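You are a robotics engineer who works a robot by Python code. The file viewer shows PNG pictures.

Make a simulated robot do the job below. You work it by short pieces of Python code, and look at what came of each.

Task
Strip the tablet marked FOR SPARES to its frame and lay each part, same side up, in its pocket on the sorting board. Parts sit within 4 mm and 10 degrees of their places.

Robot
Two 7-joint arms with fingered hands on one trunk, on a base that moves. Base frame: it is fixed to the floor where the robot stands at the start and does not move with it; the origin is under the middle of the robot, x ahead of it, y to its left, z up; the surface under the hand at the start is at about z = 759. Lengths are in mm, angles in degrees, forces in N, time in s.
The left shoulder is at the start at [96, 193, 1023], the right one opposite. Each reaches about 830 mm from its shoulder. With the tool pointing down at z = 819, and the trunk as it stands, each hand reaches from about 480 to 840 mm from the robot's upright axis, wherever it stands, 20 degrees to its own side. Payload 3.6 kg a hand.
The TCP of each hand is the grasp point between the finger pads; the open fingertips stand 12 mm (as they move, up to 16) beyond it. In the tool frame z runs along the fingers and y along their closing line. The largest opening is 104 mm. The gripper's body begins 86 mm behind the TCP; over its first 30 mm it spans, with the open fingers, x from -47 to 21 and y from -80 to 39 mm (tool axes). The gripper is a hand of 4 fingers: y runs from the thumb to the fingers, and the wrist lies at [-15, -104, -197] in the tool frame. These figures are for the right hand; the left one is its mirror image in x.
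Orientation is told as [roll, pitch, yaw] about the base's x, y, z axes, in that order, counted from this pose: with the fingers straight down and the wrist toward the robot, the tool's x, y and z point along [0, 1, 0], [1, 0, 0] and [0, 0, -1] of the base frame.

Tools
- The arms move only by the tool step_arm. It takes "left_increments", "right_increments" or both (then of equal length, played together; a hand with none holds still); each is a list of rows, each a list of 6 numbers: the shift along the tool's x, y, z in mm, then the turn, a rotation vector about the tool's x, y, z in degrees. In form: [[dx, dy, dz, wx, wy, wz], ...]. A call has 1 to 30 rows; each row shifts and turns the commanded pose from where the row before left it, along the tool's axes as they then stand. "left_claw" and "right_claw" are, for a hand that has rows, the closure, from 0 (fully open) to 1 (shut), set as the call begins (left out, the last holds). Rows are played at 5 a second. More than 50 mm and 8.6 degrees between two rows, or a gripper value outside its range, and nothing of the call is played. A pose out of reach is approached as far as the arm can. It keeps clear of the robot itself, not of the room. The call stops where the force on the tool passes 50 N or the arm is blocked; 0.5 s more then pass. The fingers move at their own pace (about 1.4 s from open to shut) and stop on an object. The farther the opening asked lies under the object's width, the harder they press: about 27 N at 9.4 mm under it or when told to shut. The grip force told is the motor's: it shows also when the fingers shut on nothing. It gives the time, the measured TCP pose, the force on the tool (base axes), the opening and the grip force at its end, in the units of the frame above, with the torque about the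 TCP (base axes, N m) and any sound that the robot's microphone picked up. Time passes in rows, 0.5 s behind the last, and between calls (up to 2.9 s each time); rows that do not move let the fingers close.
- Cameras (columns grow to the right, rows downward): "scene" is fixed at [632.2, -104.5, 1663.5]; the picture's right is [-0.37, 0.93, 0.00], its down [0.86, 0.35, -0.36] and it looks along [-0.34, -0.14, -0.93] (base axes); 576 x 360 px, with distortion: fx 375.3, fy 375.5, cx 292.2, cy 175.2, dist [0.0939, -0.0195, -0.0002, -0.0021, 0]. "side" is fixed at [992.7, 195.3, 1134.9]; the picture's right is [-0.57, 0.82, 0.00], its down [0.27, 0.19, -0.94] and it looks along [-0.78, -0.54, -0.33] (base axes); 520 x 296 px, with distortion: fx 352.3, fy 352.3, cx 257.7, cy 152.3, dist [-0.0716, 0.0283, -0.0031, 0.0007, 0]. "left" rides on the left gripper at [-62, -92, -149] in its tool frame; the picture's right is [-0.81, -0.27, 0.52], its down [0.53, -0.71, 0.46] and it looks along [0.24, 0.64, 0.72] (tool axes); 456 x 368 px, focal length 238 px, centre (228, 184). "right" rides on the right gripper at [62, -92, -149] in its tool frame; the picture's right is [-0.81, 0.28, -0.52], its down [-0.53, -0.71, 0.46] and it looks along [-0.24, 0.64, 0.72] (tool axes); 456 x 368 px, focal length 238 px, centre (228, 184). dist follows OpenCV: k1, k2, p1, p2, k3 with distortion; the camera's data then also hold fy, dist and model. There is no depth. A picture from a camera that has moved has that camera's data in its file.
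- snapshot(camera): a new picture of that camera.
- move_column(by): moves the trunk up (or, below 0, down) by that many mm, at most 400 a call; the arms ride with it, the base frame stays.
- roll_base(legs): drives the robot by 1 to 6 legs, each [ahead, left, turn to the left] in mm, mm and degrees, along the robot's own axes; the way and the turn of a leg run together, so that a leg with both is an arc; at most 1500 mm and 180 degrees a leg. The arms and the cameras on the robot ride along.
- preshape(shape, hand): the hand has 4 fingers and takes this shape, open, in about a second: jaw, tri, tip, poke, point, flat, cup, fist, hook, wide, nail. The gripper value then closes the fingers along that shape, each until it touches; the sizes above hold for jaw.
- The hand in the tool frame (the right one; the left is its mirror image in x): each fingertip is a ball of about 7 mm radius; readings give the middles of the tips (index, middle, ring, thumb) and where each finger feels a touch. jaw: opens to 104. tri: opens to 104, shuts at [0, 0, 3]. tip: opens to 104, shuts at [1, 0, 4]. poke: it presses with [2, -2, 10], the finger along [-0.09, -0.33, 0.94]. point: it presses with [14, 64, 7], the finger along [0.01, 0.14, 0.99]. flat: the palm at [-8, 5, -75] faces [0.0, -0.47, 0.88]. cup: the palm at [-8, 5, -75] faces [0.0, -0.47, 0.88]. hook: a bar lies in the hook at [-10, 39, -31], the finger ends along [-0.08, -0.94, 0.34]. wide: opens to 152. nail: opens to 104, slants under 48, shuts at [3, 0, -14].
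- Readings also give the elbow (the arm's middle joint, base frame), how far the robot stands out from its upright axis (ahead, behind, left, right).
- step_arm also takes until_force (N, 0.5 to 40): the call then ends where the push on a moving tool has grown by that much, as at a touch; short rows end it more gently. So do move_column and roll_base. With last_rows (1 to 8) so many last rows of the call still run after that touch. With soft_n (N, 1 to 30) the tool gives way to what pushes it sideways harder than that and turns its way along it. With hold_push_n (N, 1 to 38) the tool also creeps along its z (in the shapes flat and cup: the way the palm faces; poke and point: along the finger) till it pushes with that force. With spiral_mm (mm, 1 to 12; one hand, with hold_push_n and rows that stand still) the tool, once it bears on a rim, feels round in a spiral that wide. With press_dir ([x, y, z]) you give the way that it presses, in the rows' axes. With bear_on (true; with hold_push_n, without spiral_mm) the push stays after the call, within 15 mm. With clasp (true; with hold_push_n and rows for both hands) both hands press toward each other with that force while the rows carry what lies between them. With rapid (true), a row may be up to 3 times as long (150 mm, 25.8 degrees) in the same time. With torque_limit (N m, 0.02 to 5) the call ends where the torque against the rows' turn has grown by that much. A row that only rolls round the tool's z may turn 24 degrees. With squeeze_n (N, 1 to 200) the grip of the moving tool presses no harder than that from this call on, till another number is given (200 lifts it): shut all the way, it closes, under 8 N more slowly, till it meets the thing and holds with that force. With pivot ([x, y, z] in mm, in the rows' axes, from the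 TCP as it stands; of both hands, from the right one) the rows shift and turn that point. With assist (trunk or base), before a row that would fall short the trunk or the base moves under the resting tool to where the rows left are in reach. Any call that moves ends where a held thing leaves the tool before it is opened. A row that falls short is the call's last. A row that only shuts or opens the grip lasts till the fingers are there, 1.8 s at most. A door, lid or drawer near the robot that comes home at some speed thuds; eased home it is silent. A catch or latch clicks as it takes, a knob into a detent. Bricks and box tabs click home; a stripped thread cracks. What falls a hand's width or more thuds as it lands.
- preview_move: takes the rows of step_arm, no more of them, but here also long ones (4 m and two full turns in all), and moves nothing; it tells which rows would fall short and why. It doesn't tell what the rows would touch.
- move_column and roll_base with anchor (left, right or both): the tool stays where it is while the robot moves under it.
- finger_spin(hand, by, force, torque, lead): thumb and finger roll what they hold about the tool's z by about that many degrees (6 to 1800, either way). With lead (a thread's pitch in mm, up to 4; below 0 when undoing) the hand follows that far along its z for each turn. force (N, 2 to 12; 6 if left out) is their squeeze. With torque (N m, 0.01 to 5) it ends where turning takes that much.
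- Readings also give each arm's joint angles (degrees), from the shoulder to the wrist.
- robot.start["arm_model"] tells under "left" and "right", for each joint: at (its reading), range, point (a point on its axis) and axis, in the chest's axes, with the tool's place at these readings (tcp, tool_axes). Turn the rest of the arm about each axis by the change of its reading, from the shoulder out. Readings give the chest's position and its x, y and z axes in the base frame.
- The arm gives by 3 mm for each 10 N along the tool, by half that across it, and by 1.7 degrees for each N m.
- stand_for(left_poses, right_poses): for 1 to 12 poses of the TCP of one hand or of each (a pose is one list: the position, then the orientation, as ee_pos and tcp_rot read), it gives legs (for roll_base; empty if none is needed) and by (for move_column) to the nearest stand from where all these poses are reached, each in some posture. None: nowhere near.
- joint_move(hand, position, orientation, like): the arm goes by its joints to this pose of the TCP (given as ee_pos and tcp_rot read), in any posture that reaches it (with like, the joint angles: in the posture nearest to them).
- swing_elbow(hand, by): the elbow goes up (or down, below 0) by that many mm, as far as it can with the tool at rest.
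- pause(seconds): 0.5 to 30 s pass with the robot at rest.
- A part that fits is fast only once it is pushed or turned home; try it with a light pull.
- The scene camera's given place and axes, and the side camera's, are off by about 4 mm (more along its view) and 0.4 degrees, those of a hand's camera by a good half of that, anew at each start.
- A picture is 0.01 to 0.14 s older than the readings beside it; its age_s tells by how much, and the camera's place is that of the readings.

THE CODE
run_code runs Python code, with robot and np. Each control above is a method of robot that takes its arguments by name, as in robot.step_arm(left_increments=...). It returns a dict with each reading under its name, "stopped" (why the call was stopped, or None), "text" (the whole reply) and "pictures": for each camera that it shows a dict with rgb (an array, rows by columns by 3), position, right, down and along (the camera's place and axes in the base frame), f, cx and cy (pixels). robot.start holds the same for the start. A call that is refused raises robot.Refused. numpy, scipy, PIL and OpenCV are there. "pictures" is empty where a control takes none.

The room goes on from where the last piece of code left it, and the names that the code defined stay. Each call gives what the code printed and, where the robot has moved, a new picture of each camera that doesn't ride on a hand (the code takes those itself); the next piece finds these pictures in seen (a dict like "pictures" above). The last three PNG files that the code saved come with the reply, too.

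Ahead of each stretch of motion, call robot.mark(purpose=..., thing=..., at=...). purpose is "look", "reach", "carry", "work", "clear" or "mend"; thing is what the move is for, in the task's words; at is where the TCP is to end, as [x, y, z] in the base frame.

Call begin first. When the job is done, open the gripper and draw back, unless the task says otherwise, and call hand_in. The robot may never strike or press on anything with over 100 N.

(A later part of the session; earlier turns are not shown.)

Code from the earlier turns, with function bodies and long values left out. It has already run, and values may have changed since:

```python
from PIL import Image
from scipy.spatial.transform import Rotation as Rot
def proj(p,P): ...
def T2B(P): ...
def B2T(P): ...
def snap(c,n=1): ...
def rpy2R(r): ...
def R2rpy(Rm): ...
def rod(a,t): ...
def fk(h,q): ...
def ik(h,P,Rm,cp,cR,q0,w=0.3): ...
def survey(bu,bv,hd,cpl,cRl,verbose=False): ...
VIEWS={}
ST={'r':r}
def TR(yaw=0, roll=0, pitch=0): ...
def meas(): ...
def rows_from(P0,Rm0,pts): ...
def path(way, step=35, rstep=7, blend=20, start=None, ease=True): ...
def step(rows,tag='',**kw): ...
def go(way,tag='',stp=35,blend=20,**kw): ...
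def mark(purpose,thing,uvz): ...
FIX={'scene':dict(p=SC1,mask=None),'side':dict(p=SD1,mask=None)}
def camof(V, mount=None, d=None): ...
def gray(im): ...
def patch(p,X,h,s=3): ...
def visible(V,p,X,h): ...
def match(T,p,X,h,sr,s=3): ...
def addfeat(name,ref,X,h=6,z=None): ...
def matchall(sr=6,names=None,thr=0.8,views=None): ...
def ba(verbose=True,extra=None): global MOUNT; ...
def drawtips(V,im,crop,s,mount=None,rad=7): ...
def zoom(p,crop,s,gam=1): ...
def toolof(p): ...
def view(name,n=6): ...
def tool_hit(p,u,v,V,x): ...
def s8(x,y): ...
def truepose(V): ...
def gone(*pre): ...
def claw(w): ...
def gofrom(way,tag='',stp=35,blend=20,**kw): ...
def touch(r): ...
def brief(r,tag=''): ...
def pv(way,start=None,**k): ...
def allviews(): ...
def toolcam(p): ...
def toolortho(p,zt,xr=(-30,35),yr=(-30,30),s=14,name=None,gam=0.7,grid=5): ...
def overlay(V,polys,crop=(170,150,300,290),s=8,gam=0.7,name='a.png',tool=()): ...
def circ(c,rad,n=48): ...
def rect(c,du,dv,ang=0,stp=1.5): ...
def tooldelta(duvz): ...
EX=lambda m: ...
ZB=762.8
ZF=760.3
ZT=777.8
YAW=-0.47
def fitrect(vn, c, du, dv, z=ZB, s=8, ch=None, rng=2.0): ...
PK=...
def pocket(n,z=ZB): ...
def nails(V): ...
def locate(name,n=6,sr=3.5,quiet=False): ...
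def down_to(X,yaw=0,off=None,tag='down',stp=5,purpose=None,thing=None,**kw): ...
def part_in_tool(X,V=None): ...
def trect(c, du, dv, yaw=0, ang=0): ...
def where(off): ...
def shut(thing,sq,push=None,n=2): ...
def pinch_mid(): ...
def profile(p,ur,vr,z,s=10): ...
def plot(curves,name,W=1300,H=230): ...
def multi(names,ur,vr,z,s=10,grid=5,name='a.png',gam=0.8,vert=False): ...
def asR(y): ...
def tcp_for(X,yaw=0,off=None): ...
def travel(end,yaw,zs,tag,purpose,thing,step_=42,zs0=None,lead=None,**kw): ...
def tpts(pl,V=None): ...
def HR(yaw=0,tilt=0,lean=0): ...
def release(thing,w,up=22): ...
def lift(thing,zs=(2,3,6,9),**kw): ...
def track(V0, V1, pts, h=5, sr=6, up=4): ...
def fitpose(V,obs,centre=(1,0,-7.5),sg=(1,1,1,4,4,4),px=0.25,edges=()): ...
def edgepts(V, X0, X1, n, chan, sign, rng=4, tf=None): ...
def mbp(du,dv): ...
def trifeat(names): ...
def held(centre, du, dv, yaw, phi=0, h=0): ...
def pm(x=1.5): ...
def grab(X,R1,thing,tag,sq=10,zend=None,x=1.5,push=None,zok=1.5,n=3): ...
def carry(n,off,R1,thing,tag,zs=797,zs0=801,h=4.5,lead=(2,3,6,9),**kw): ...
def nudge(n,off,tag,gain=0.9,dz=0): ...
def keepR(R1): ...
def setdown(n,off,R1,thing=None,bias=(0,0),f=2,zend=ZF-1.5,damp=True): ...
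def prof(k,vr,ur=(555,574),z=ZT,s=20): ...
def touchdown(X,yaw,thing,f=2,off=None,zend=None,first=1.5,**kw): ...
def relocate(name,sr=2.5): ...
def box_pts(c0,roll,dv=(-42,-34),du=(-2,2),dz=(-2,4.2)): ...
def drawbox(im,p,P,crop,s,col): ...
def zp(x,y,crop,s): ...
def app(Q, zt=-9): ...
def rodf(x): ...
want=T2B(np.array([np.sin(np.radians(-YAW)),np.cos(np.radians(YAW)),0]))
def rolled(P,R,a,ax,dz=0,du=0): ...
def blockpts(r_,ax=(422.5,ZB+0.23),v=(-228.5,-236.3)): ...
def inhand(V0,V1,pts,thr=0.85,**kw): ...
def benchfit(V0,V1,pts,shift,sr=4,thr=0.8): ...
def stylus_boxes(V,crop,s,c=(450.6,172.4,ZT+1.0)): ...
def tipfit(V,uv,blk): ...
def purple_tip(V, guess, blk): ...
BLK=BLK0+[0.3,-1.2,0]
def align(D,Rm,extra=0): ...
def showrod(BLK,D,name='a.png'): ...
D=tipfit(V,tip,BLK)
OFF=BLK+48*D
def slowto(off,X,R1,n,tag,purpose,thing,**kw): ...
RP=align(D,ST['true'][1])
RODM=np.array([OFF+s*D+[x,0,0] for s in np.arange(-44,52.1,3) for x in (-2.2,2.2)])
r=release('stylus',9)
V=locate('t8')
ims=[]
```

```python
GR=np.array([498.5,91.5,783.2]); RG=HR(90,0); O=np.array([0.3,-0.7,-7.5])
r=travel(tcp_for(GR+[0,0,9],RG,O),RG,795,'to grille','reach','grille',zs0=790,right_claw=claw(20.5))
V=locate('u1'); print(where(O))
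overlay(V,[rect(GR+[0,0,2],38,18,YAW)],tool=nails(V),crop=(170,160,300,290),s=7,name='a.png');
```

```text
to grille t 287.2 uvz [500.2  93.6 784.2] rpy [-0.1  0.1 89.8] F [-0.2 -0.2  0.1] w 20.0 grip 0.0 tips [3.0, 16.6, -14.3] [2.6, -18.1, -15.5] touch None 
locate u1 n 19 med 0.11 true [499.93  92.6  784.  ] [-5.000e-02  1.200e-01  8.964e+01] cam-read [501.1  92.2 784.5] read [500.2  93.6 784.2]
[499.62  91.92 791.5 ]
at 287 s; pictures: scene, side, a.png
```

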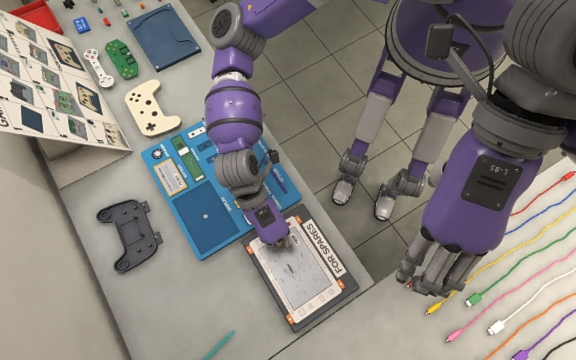

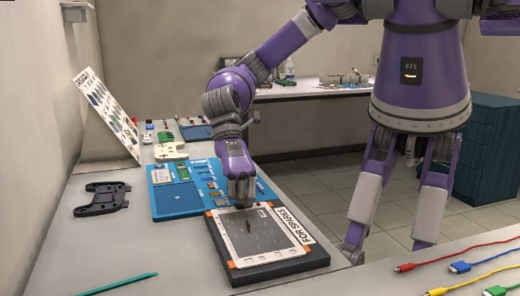

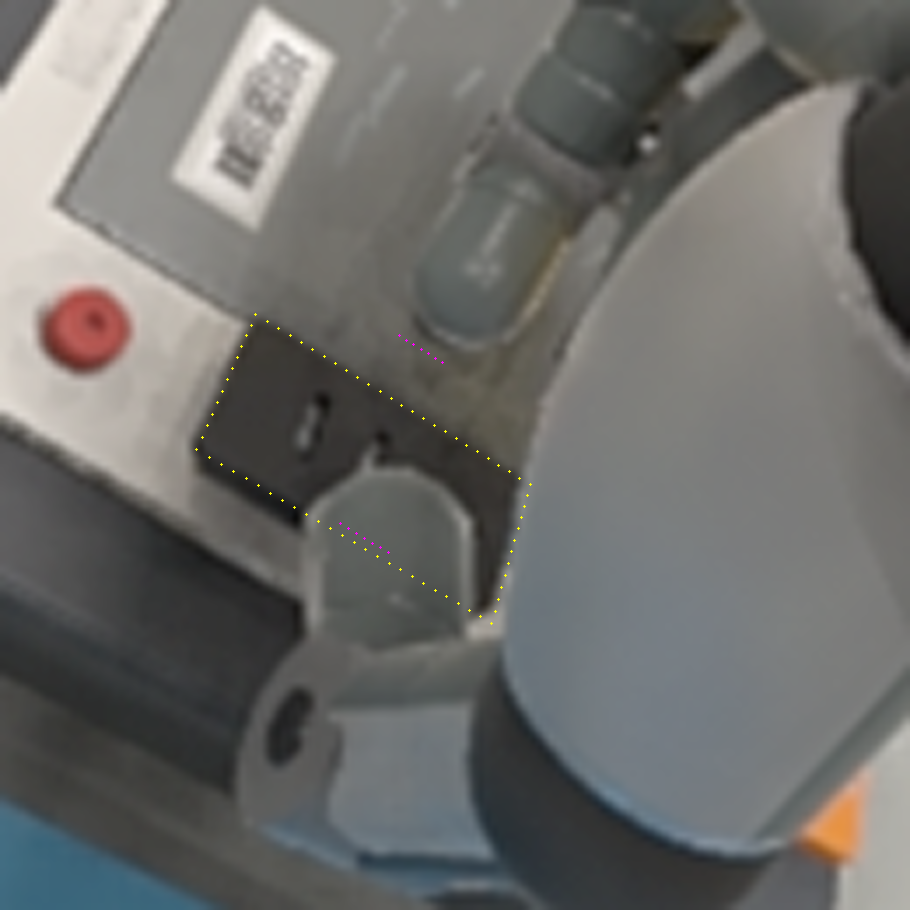

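```python
r=touchdown(GR,RG,'grille',off=O,zend=783.2,first=1.5)
V=locate('u2'); V['skip']=True; c=where(O); print(c,[where(t) for t in (touch(r) or []) if t])
if np.abs(c[:2]-GR[:2]).max()<1.5 and 782.2<c[2]<783.9:
    r=shut('grille',12,n=3)
    V=locate('u3'); V['skip']=True; print(where(O),[where(t) for t in (touch(r) or []) if t])
overlay(V,[rect(GR+[0,0,2],38,18,YAW)],tool=nails(V),crop=(170,160,300,290),s=7,name='a.png');
```

```text
touch t 288.7 uvz [499.3  92.  777.9] rpy [-0.   0.2 89.6] F [-0.7  1.   0.2] w 20.0 grip 0.0 tips [3.0, 16.6, -14.3] [2.6, -18.1, -15.5] touch None 
locate u2 n 17 med 0.08 true [498.18  90.81 776.87] [-9.000e-02  2.000e-02  8.956e+01] cam-read [498.   91.2 777.8] read [499.3  92.  777.9]
[497.87  90.11 784.36] []
at 289 s; pictures: scene, side, a.png
```

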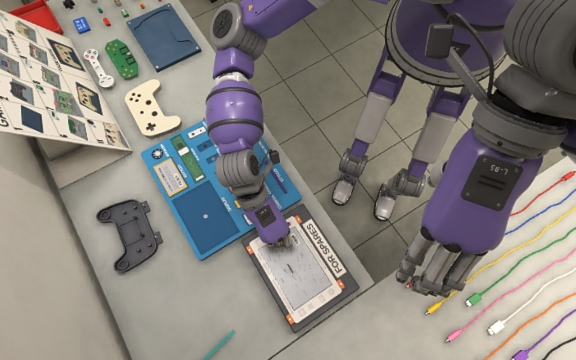

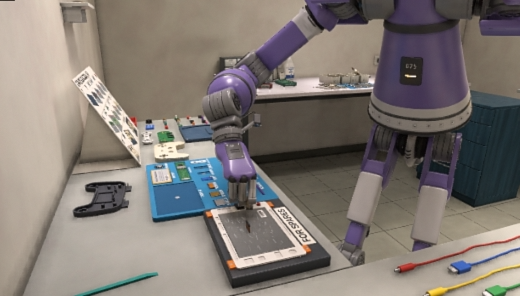

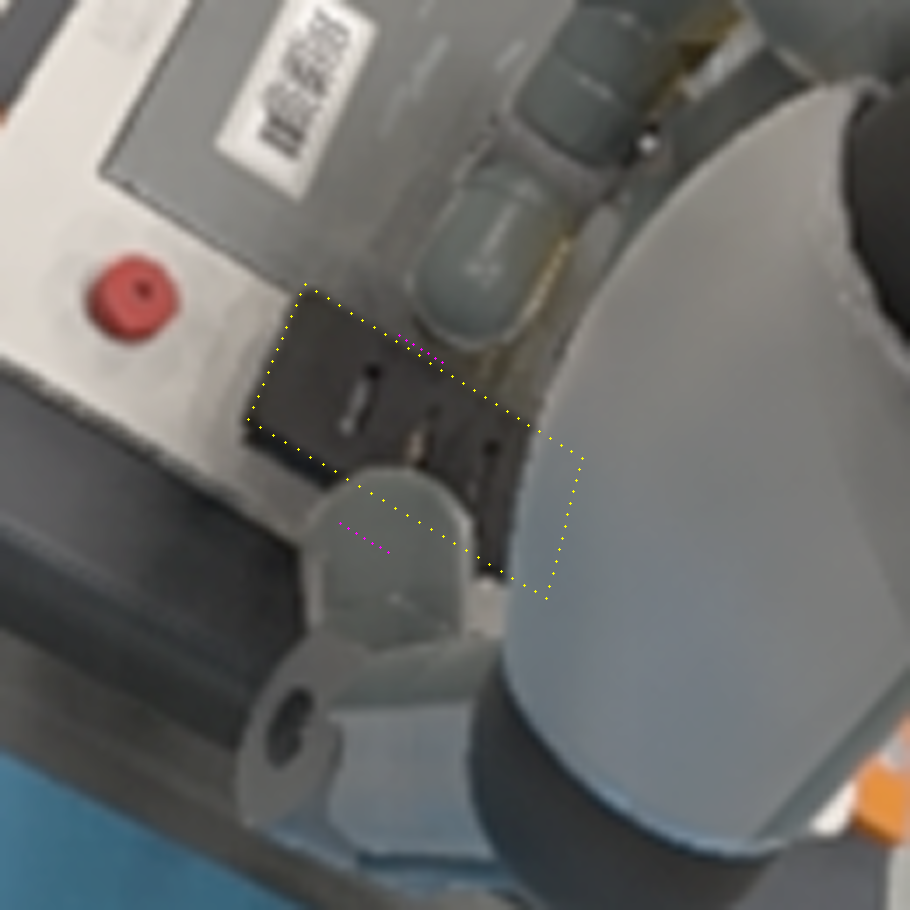

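```python
r=step([tooldelta((0.4,1.0,-1.1))],'nudge')
V=locate('u2b'); V['skip']=True; c=where(O); print(c,[where(t) for t in (touch(r) or []) if t])
if np.abs(c[:2]-GR[:2]).max()<1.5 and 782.0<c[2]<783.9:
    r=shut('grille',12,n=3)
    V=locate('u3'); V['skip']=True; print(where(O),[where(t) for t in (touch(r) or []) if t])
overlay(V,[rect(GR+[0,0,2],38,18,YAW)],tool=nails(V),crop=(170,160,300,290),s=7,name='a.png');
```

```text
nudge t 289.4 uvz [499.8  93.7 776.3] rpy [-0.   0.1 89.6] F [ 0.6 -0.2 -0.2] w 20.0 grip 0.0 tips [3.0, 16.6, -14.3] [2.6, -18.1, -15.5] touch None 
locate u2b n 18 med 0.14 true [499.22  92.34 775.81] [-6.000e-02  2.000e-02  8.956e+01] cam-read [498.8  92.6 776.6] read [499.8  93.7 776.3]
[498.9   91.65 783.31] []
shut t 291.1 uvz [499.8  93.7 776.4] rpy [-0.1  0.  89.6] F [0.6 0.2 0.3] w 12.5 grip 12.3 tips [2.3, 13.2, -13.4] [3.3, -15.3, -15.3] touch [[-0.7, 7.4, -8.1], None, None, [-0.8, -10.3, -7.2]] 
    {'left_mean force': [0.05, -0.16, -0.04], 'right_mean force': [0.27, -0.3, 0.39]}
locate u3 n 17 med 0.14 true [499.27  92.32 775.84] [-6.000e-02  4.000e-02  8.959e+01] cam-read [498.8  92.5 776.6] read [499.8  93.7 776.4]
[498.96  91.63 783.34] [array([500.02,  99.72, 783.93]), array([499.99,  82.02, 783.04])]
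at 291 s; pictures: scene, side, a.png
```

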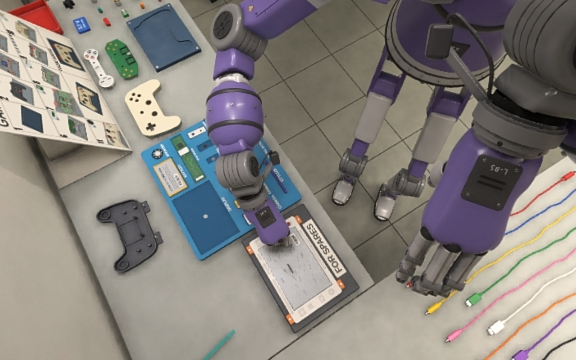

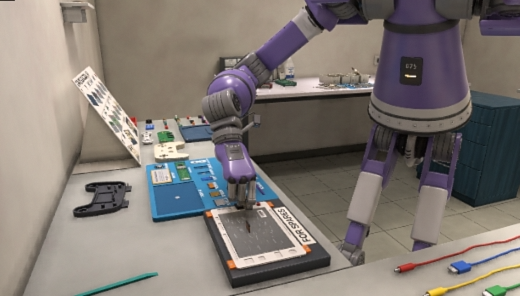

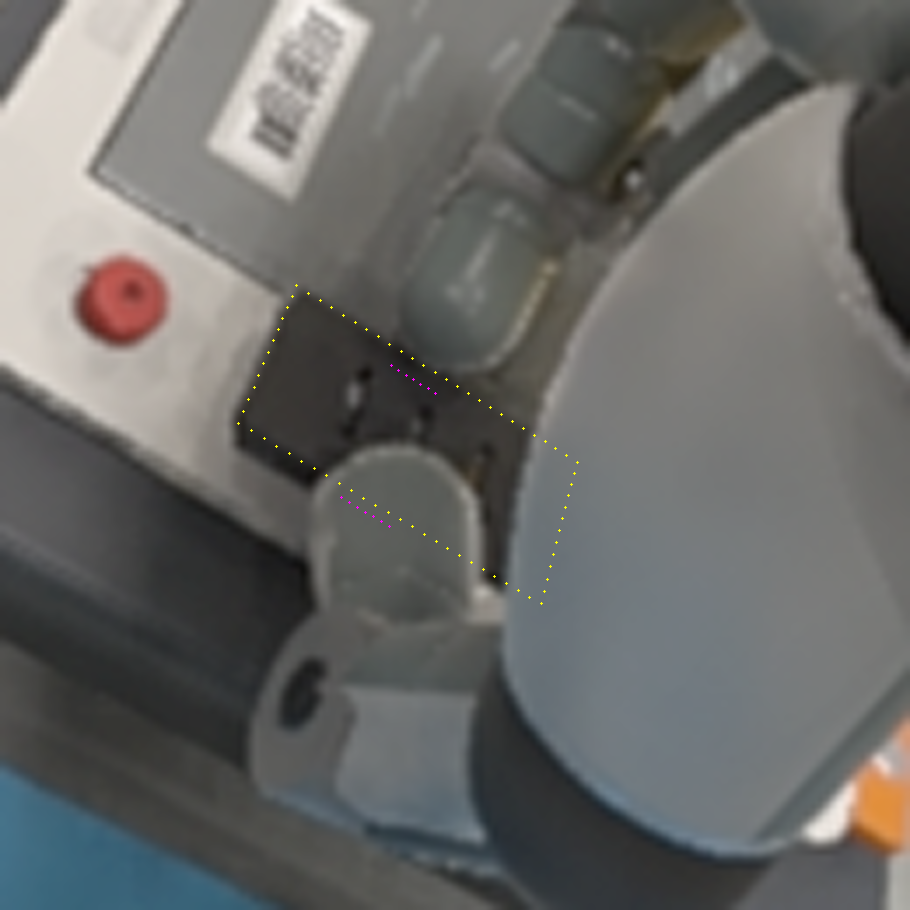

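```python
gone('grille')
OFF=part_in_tool(GR); print(OFF)
TOP=np.array([part_in_tool(x) for x in rect(GR+[0,0,2],38,18,YAW)])
r,V=carry('grille',OFF,RG,'grille','u4',zs=790,zs0=795,lead=(1.5,2.5,5,8))
overlay(V,[pocket('grille')],tool=[TOP],crop=(170,160,300,290),s=7,name='a.png');
ims=[toolortho(VIEWS[k]['p'],-9.4,(-16,26),(-14,12),s=20) for k in ('u3','u4')]
Image.fromarray(np.hstack(ims)).save('b.png')
multi(['u4'],(455,482),(-275,-190),ZB,s=20,name='c.png')
```

```text
[ 0.75836054 -0.83213957 -7.36463252]
carry t 294.4 uvz [ 533.2 -208.7  760.3] rpy [-0.1 -0.1 89.6] F [-0.2  0.2 -0.1] w 11.6 grip 11.3 tips [3.3, 12.1, -14.3] [3.0, -16.0, -14.5] touch [[-1.4, 6.5, -8.3], None, None, [-0.8, -10.6, -6.0]] 
    {'heard': 'pop'}
locate u4 n 30 med 0.12 true [ 532.86 -208.07  760.12] [-1.300e-01 -3.000e-02  8.963e+01] cam-read [ 532.9 -208.1  760.7] read [ 533.2 -208.7  760.3]
[ 532.08 -208.9   767.48] (532.5, -208.8, 40.6, 20.6)
at 294 s; pictures: scene, side, a.png, b.png, c.png
```

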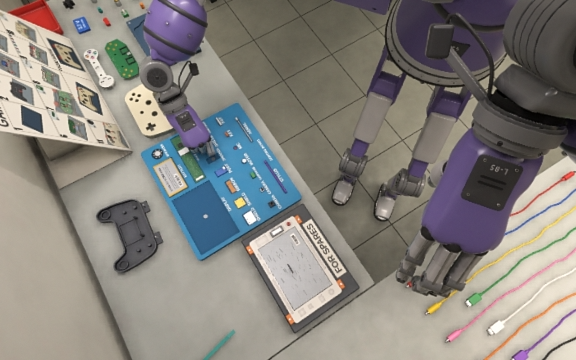

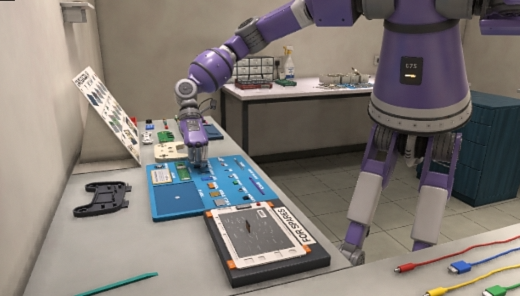

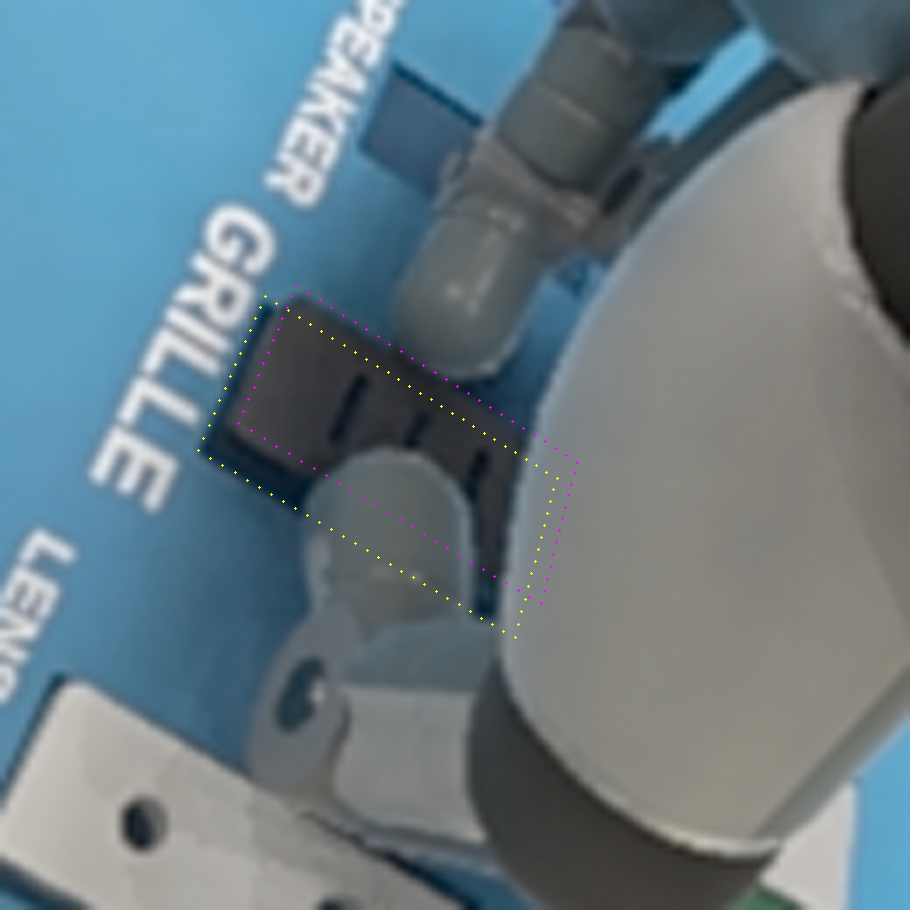

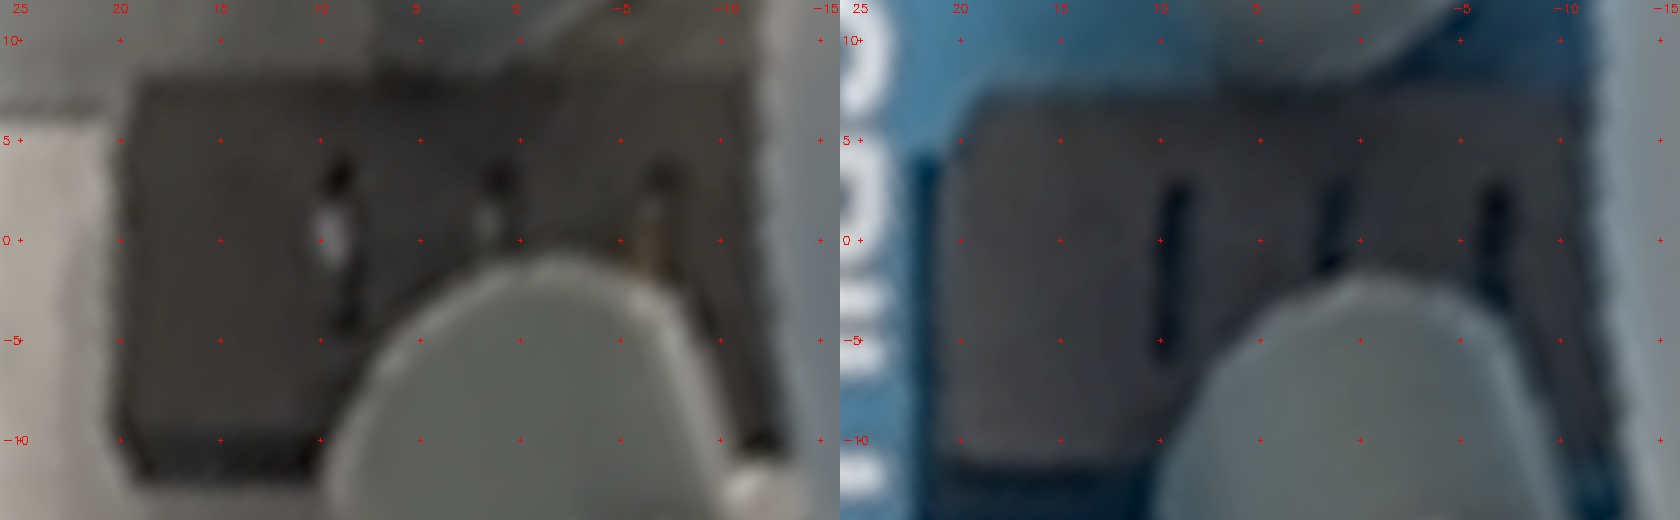

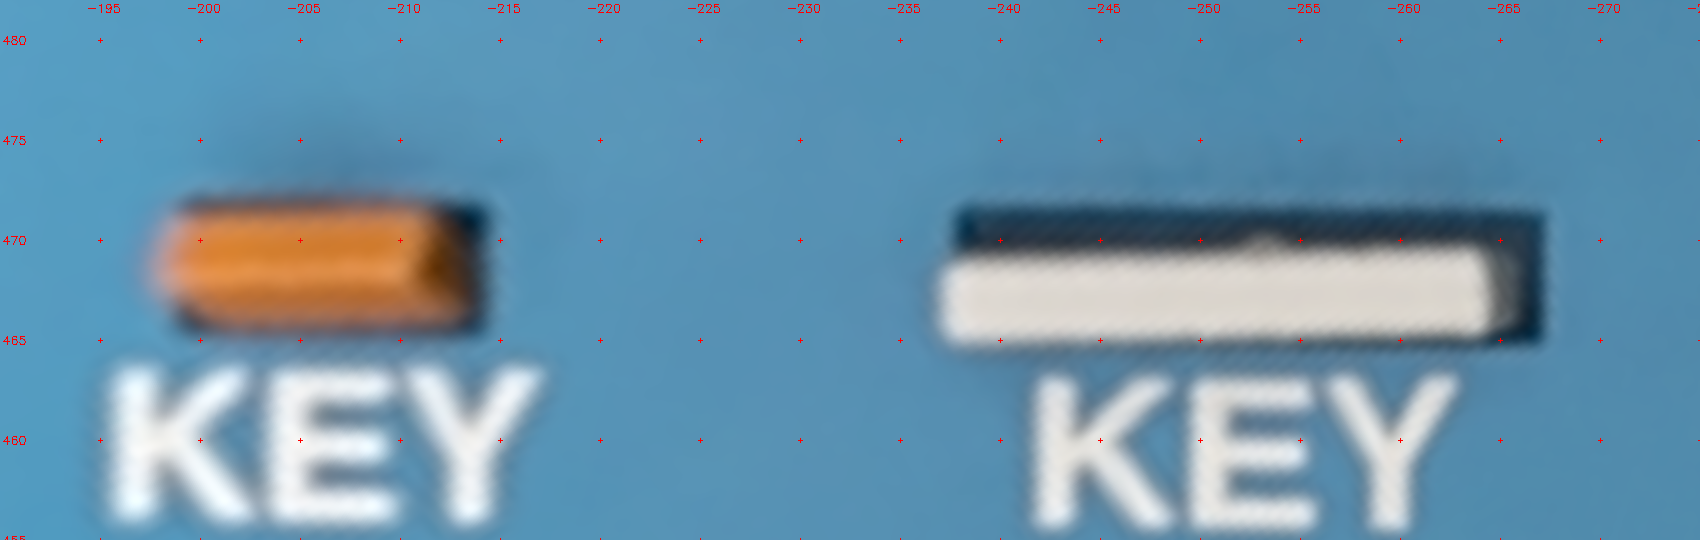

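```python
OFF=np.array([0.9,-1.6,-7.1])
r=setdown('grille',OFF,RG,'grille')
V=locate('u5'); V['skip']=True; print(where(OFF),PK['grille'])
multi(['u5'],(505,555),(-228,-190),ZB+0.7,s=18,name='a.png')
```

```text
set t 296.3 uvz [ 533.7 -208.2  754.8] rpy [-0.1  0.1 89.6] F [-0.2 -0.3 -0.8] w 12.0 grip 12.1 tips [3.2, 12.9, -13.3] [1.6, -15.0, -14.1] touch [[-1.2, 8.3, -7.4], None, None, [-1.4, -9.3, -7.0]] STOP stopped in row 7 (right hand): the force on the tool changed by as much as was asked; the commanded pose now l
locate u5 n 32 med 0.09 true [ 533.22 -207.87  755.18] [-0.14  0.11 89.56] cam-read [ 534.6 -208.7  754.9] read [ 533.7 -208.2  754.8]
[ 532.29 -209.45  762.28] (532.5, -208.8, 40.6, 20.6)
at 296 s; pictures: scene, side, a.png
```

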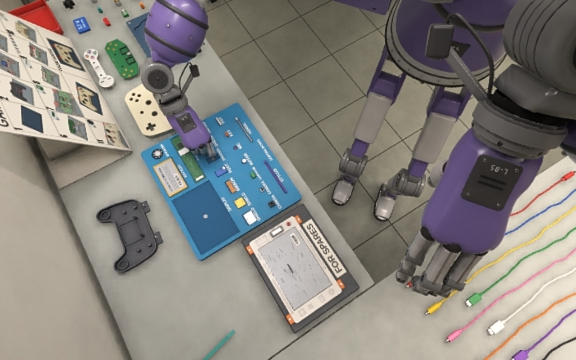

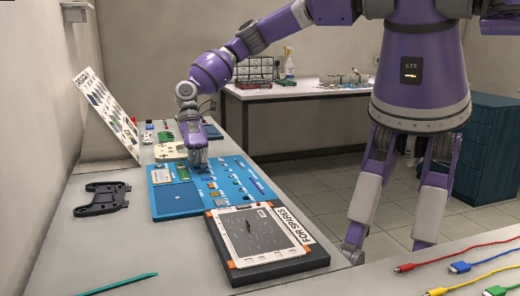

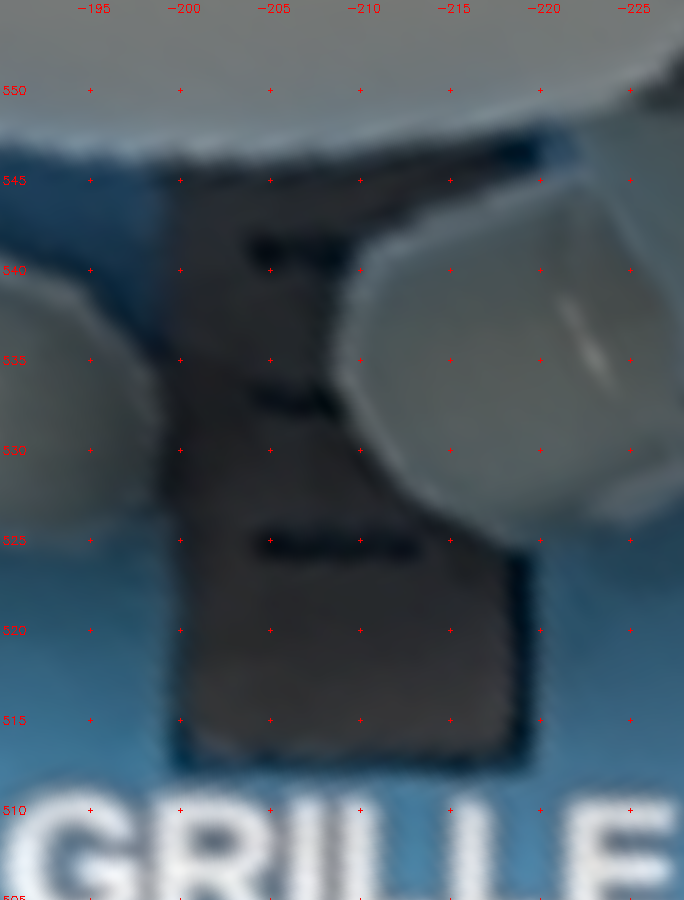

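```python
gone('d_gr')
r=release('grille',18)
V=locate('u6')
multi(['u6'],(505,555),(-228,-190),ZB,s=14,name='a.png')
def keyimg(k,c,roll,s=16,h=22):
    V_=VIEWS[k]; x,y=np.round(proj(camof(V_),T2B(c))).astype(int); crop=(x-h,y-h,x+h,y+h); im=np.ascontiguousarray(zoom(V_['p'],crop,s,0.7))
    drawbox(im,camof(V_),box_pts(np.array(c),roll,(-6.5,6.5),(-2,2),(-2.75,2.75)),crop,s,(255,255,0)); return im
KC=[468.7,-206.7,ZB+1.2]
Image.fromarray(np.hstack([keyimg(k,KC,-31,s=14,h=18) for k in ('u5','u6','o7')])).save('b.png')
```

```text
release t 298.0 uvz [ 532.9 -205.8  778.4] rpy [-0.2  0.  89.6] F [ 0.6 -0.5 -0.1] w 17.6 grip 0.1 tips [3.0, 15.6, -12.5] [1.6, -15.7, -14.7] touch None 
locate u6 n 30 med 0.08 true [ 532.37 -206.78  779.14] [-2.300e-01  5.000e-02  8.957e+01] cam-read [ 532.9 -207.5  779.2] read [ 532.9 -205.8  778.4]
at 298 s; pictures: scene, side, a.png, b.png
```

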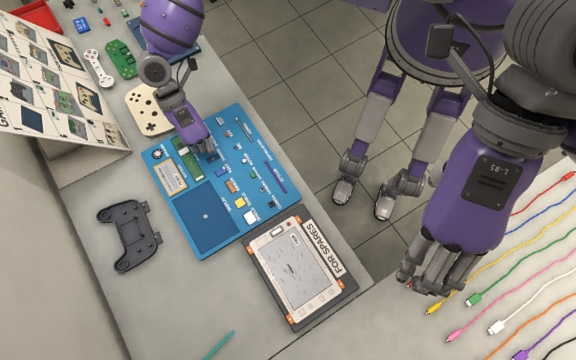

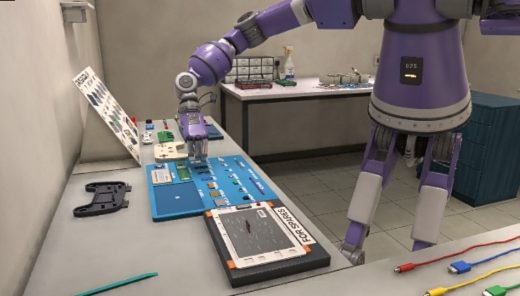

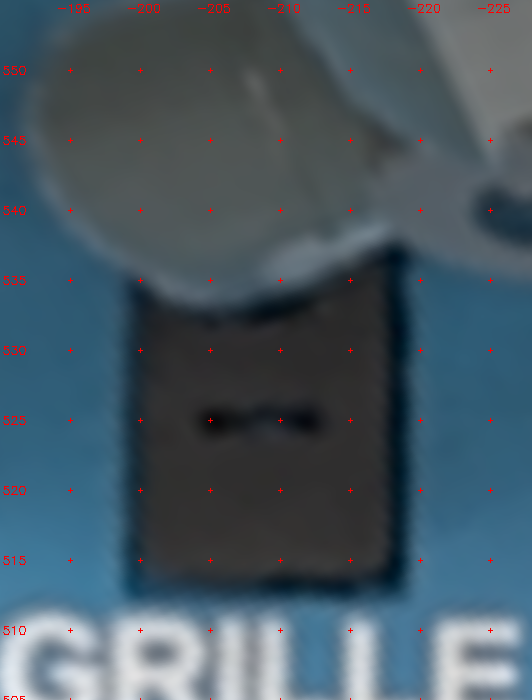

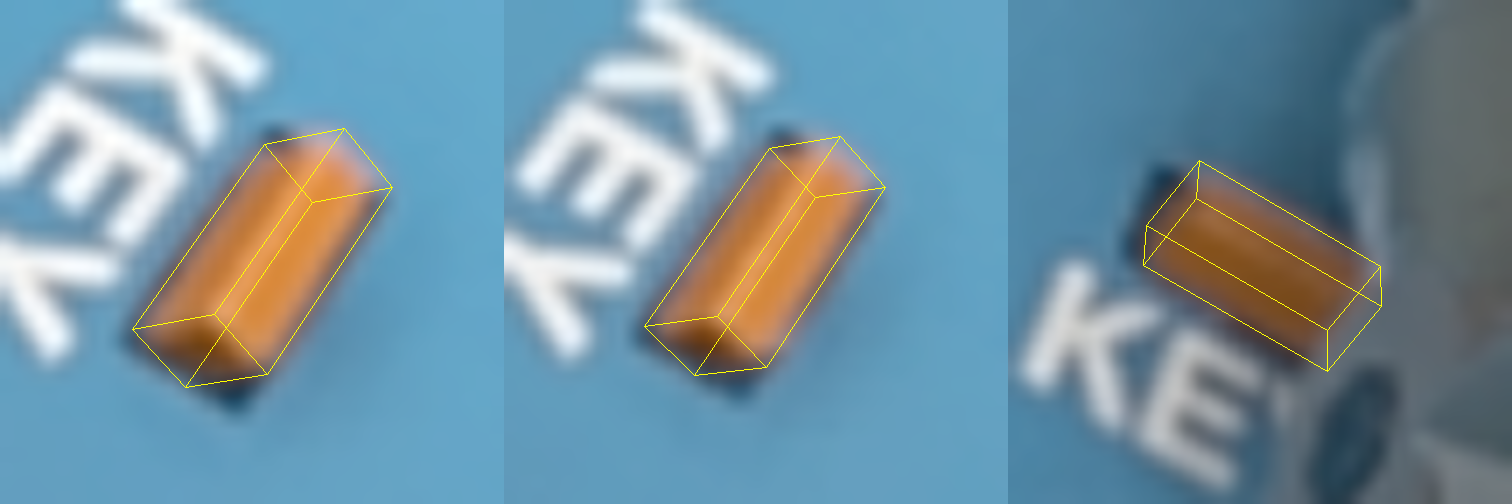

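```python
KC=np.array([468.7,-206.7,ZB+1.2]); ON=np.array([-0.7,-0.7,-8.1]); KP=KC+[0.35,0,0.5]
RK=Rot.from_rotvec(want*np.radians(28)).as_matrix()@keepR(HR(90,0))
P0,Rm0=ST['true']; Pg=T2B(KP+[0,0,9])-RK@ON
rows=path([(B2T(Pg),RK)],step=16,rstep=6,start=(P0,Rm0),blend=10)
t=robot.preview_move(right_increments=rows)['text'].split('\nright fingertips')[0]; print(t[:200],len(rows))
if 'every row is in reach' in t:
    mark('mend','short key',B2T(Pg))
    r=step(rows,'to key',right_claw=claw(15))
    V=locate('w1'); print(where(ON))
    crop=(190,180,280,280); im=np.ascontiguousarray(overlay(V,[pocket('key1')],tool=nails(V),crop=crop,s=9,name=None)); drawbox(im,camof(V),box_pts(KC,-31,(-6.5,6.5),(-2,2),(-2.75,2.75)),crop,9,(0,255,0)); Image.fromarray(im).save('a.png')
```

```text
every row is in reach 7
to key t 299.6 uvz [ 465.5 -204.6  767.5] rpy [27.9  0.1 89.6] F [-0.4  0.3 -0.4] w 15.0 grip 0.1 tips [3.5, 14.4, -13.7] [1.4, -14.8, -15.0] touch None 
locate w1 n 14 med 0.08 true [ 464.52 -205.94  767.13] [27.92  0.26 89.53] cam-read [ 465.6 -206.9  765.7] read [ 465.5 -204.6  767.5]
[ 468.92 -206.65  773.96]
at 300 s; pictures: scene, side, a.png
```

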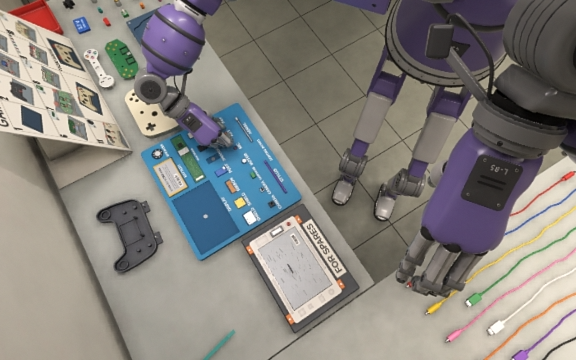

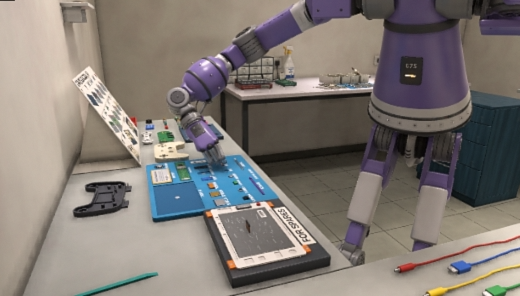

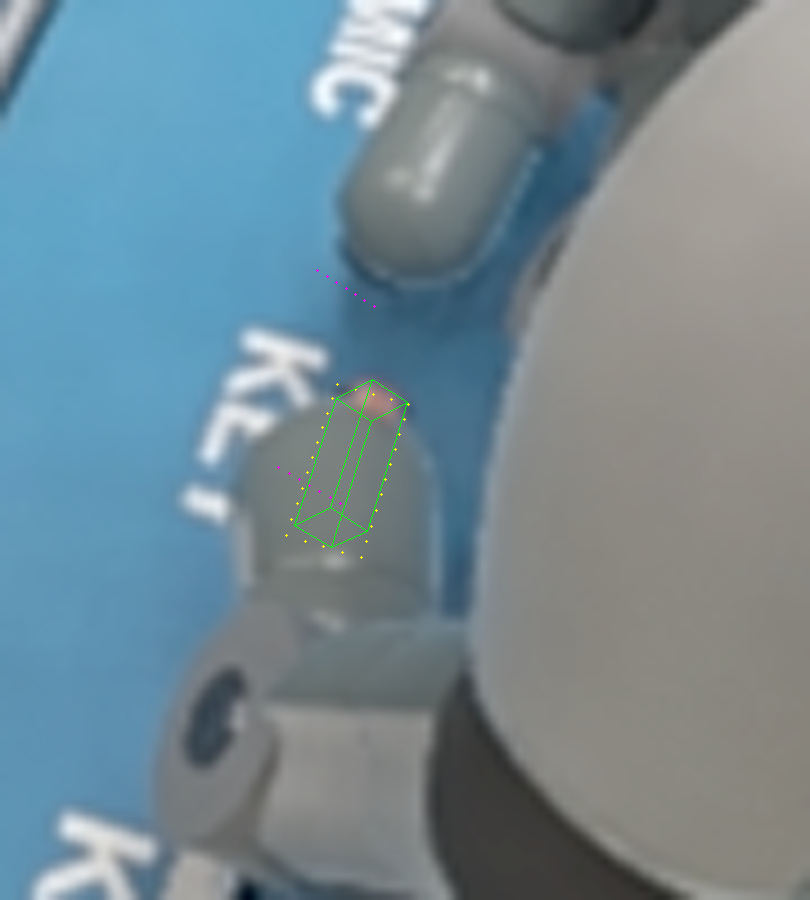

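```python
r=touchdown(KP,RK,'short key',off=ON,zend=KP[2]-0.3,first=1.0,f=1.5); mark('mend','short key',B2T(ST['true'][0]))
V=locate('w2'); V['skip']=True; c=where(ON); print(c,[where(t) for t in (touch(r) or []) if t])
if abs(c[0]-KP[0])<1.1 and abs(c[1]-KP[1])<1.3 and 763.3<c[2]<765.4:
    r=step([[0]*6]*3,'shut',right_claw=1,squeeze_n=7)
    V=locate('w3'); V['skip']=True; print(where(ON),[where(t) for t in (touch(r) or []) if t])
crop=(190,180,280,280); im=np.ascontiguousarray(overlay(V,[pocket('key1')],tool=nails(V),crop=crop,s=9,name=None)); drawbox(im,camof(V),box_pts(KC,-31,(-6.5,6.5),(-2,2),(-2.75,2.75)),crop,9,(0,255,0)); Image.fromarray(im).save('a.png')
```

```text
touch t 301.2 uvz [ 464.1 -205.7  757.4] rpy [27.9  0.  89.5] F [-0.1 -0.7  0.2] w 15.0 grip 0.1 tips [3.5, 14.4, -13.7] [1.4, -14.8, -15.0] touch None 
locate w2 n 18 med 0.07 true [ 464.33 -206.13  757.64] [27.87  0.24 89.47] cam-read [ 464.9 -206.1  757.3] read [ 464.1 -205.7  757.4]
[ 468.73 -206.84  764.47] []
shut t 302.7 uvz [ 464.1 -205.8  757.6] rpy [27.9  0.1 89.5] F [0.2 0.5 0.6] w 6.8 grip 7.3 tips [3.4, 9.6, -13.2] [2.2, -12.9, -15.3] touch [[-1.0, 5.7, -6.8], None, None, [-2.1, -7.8, -7.3]] 
    {'left_mean force': [-0.09, -0.04, -0.24], 'right_mean force': [-0.05, -0.04, 0.24]}
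locate w3 n 15 med 0.06 true [ 464.29 -206.19  757.8 ] [27.88  0.26 89.49] cam-read [ 464.8 -206.2  757.5] read [ 464.1 -205.8  757.6]
[ 468.69 -206.9   764.63] [array([ 468.4 , -200.51,  763.32]), array([ 469.49, -214.02,  763.3 ])]
at 303 s; pictures: scene, side, a.png
```

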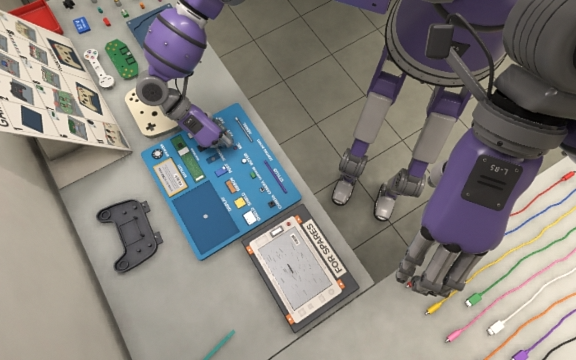

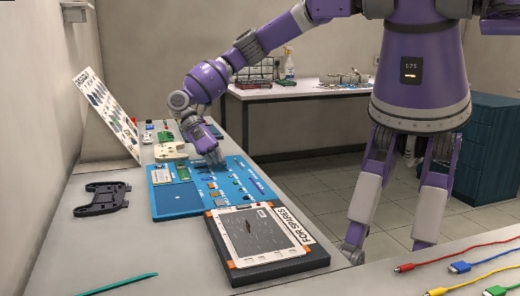

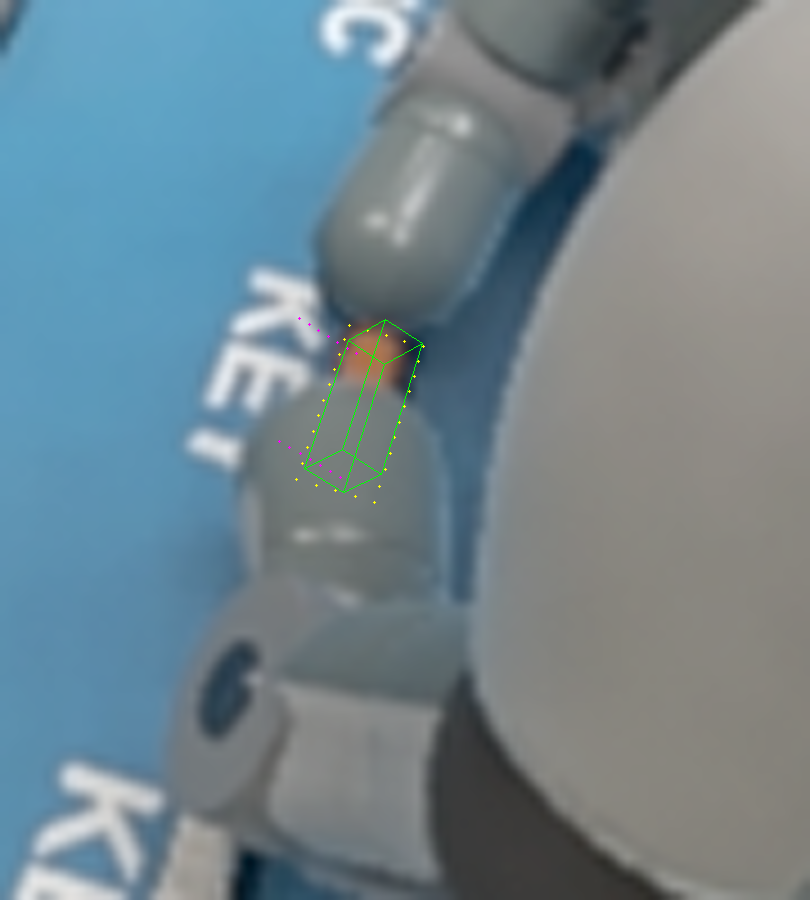

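```python
multi(['w2','w3'],(458,480),(-212,-192),ZB+2.5,s=36,name='a.png',gam=0.7)
print(B2T(camof(V)['position']))
```

```text
[ 479.98573445 -299.47328903  918.21846943]
at 303 s; pictures: a.png
```

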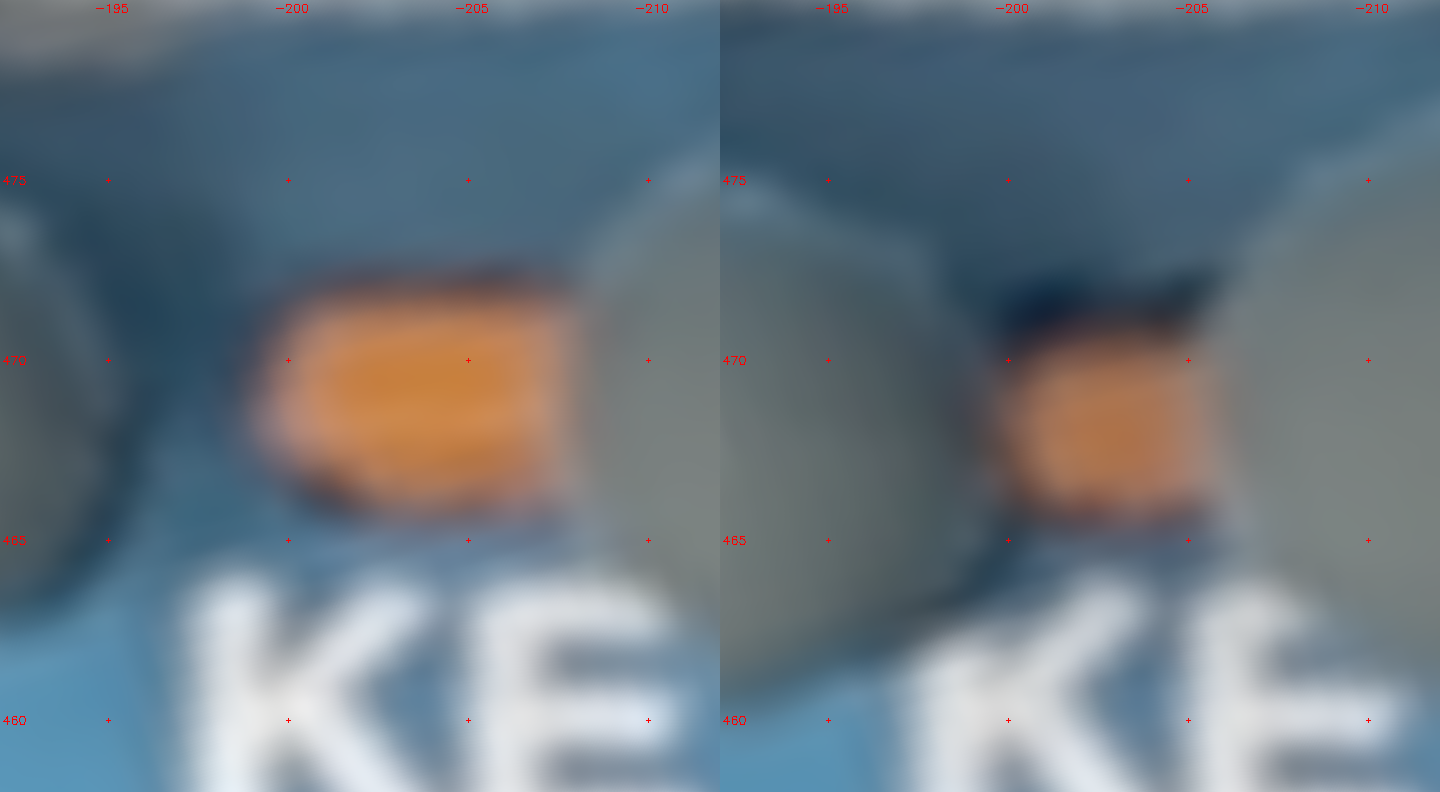

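```python
P0,Rm0=ST['true']; KC2=np.array([468.3,-207.1,ZB+0.7]); OK_=part_in_tool(KC2)
pts=[rolled(P0,Rm0,-a,KC2,dz=z,du=d) for a,z,d in ((2,0.6,0.1),(6,0.8,0.25),(10,0.6,0.25),(13,0.2,0.25),(13,-0.3,0.25),(13,-0.8,0.25))]
pts=[(p+T2B([0,0.3,0]),R_) for p,R_ in pts]
mark('mend','short key',B2T(pts[-1][0]))
r=step(rows_from(P0,Rm0,pts),'roll',until_force=2)
V=locate('w4'); V['skip']=True; print(where(OK_),[where(t) for t in (touch(r) or []) if t])
multi(['w3','w4'],(458,480),(-212,-192),ZB+2.5,s=36,name='a.png',gam=0.7); print(B2T(camof(V)['position']))
```

```text
roll t 304.1 uvz [ 466.2 -205.7  757.1] rpy [14.9  0.  89.5] F [-0.6  0.   1. ] w 6.9 grip 7.1 tips [3.4, 9.6, -13.2] [3.2, -13.6, -15.1] touch [[-1.6, 5.0, -6.9], None, None, [-1.2, -7.8, -6.4]] 
locate w4 n 13 med 0.09 true [ 466.58 -205.72  755.96] [14.99  0.11 89.36] cam-read [ 467.1 -206.1  754.7] read [ 466.2 -205.7  757.1]
[ 469.22 -206.63  762.41] [array([ 469.96, -200.74,  762.2 ]), array([ 469.31, -213.54,  761.85])]
[ 445.96330245 -299.0328466   915.80276457]
at 304 s; pictures: scene, side, a.png
```

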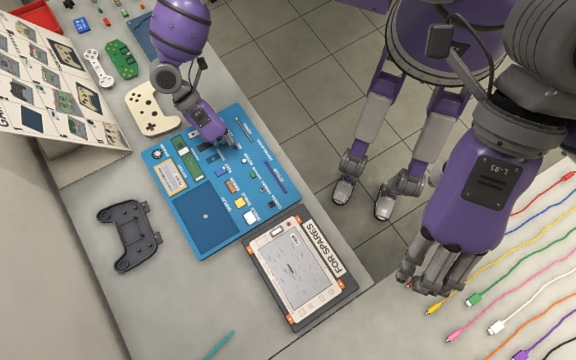

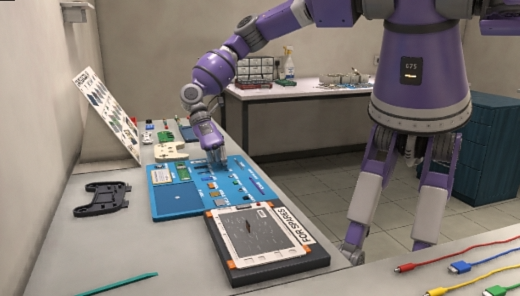

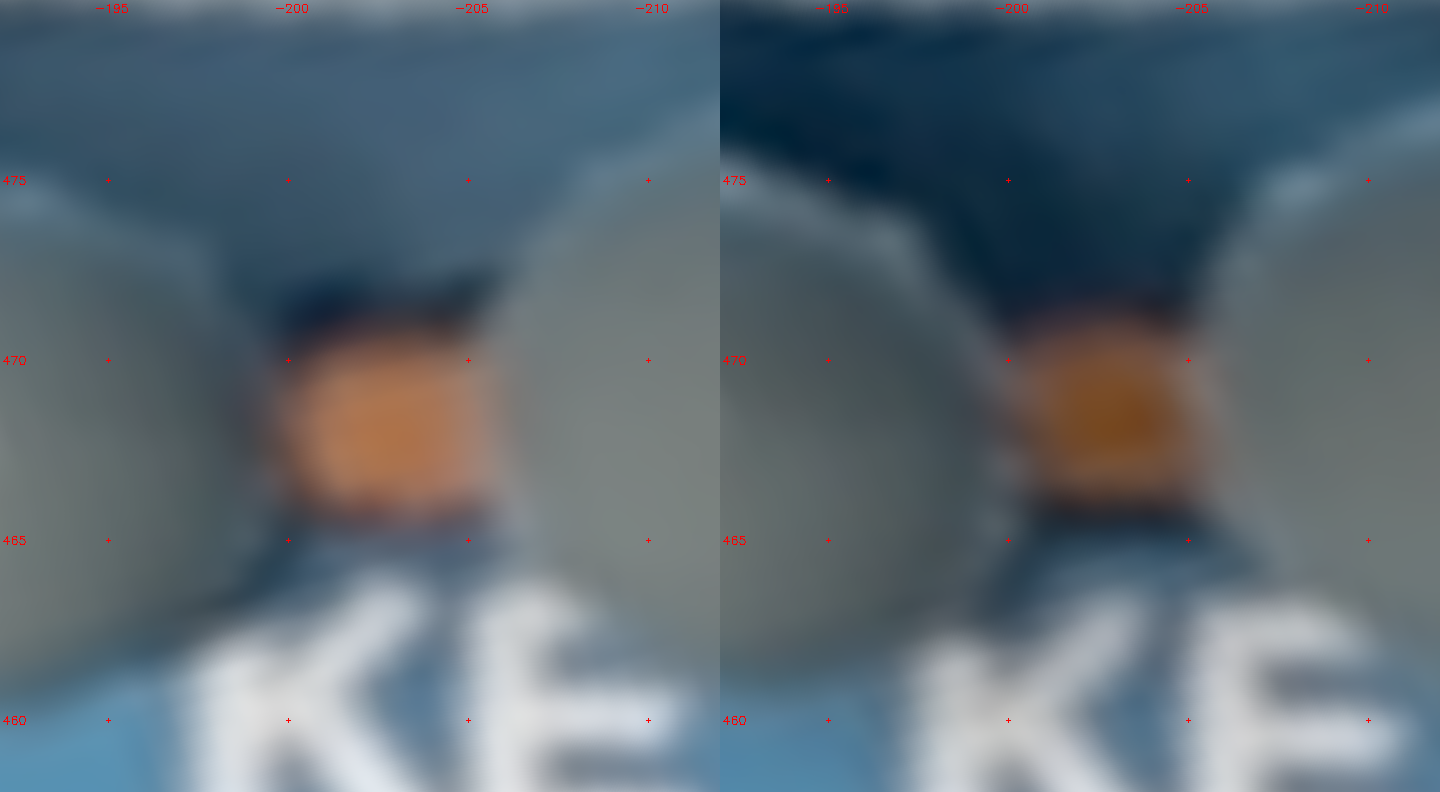

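```python
r=release('short key',14)
V=locate('w5')
multi(['w5'],(456,482),(-222,-190),ZB,s=22,name='a.png')
FIX['scene2']=dict(p=snap('scene',10),d=FIX['scene']['d']); FIX['side2']=dict(p=snap('side',10),d=FIX['side']['d'])
multi(['scene2','side2','w1','w5'],(455,525),(72,112),782.5,s=10,name='b.png')
```

```text
release t 305.9 uvz [ 468.2 -205.9  779.5] rpy [14.9  0.1 89.5] F [0.9 0.1 0.4] w 14.1 grip 0.0 tips [3.2, 15.1, -13.9] [2.6, -15.2, -15.4] touch None 
locate w5 n 15 med 0.09 true [ 467.47 -206.1   779.23] [14.8   0.14 89.39] cam-read [ 467.2 -205.8  780.4] read [ 468.2 -205.9  779.5]
at 306 s; pictures: scene, side, a.png, b.png
```

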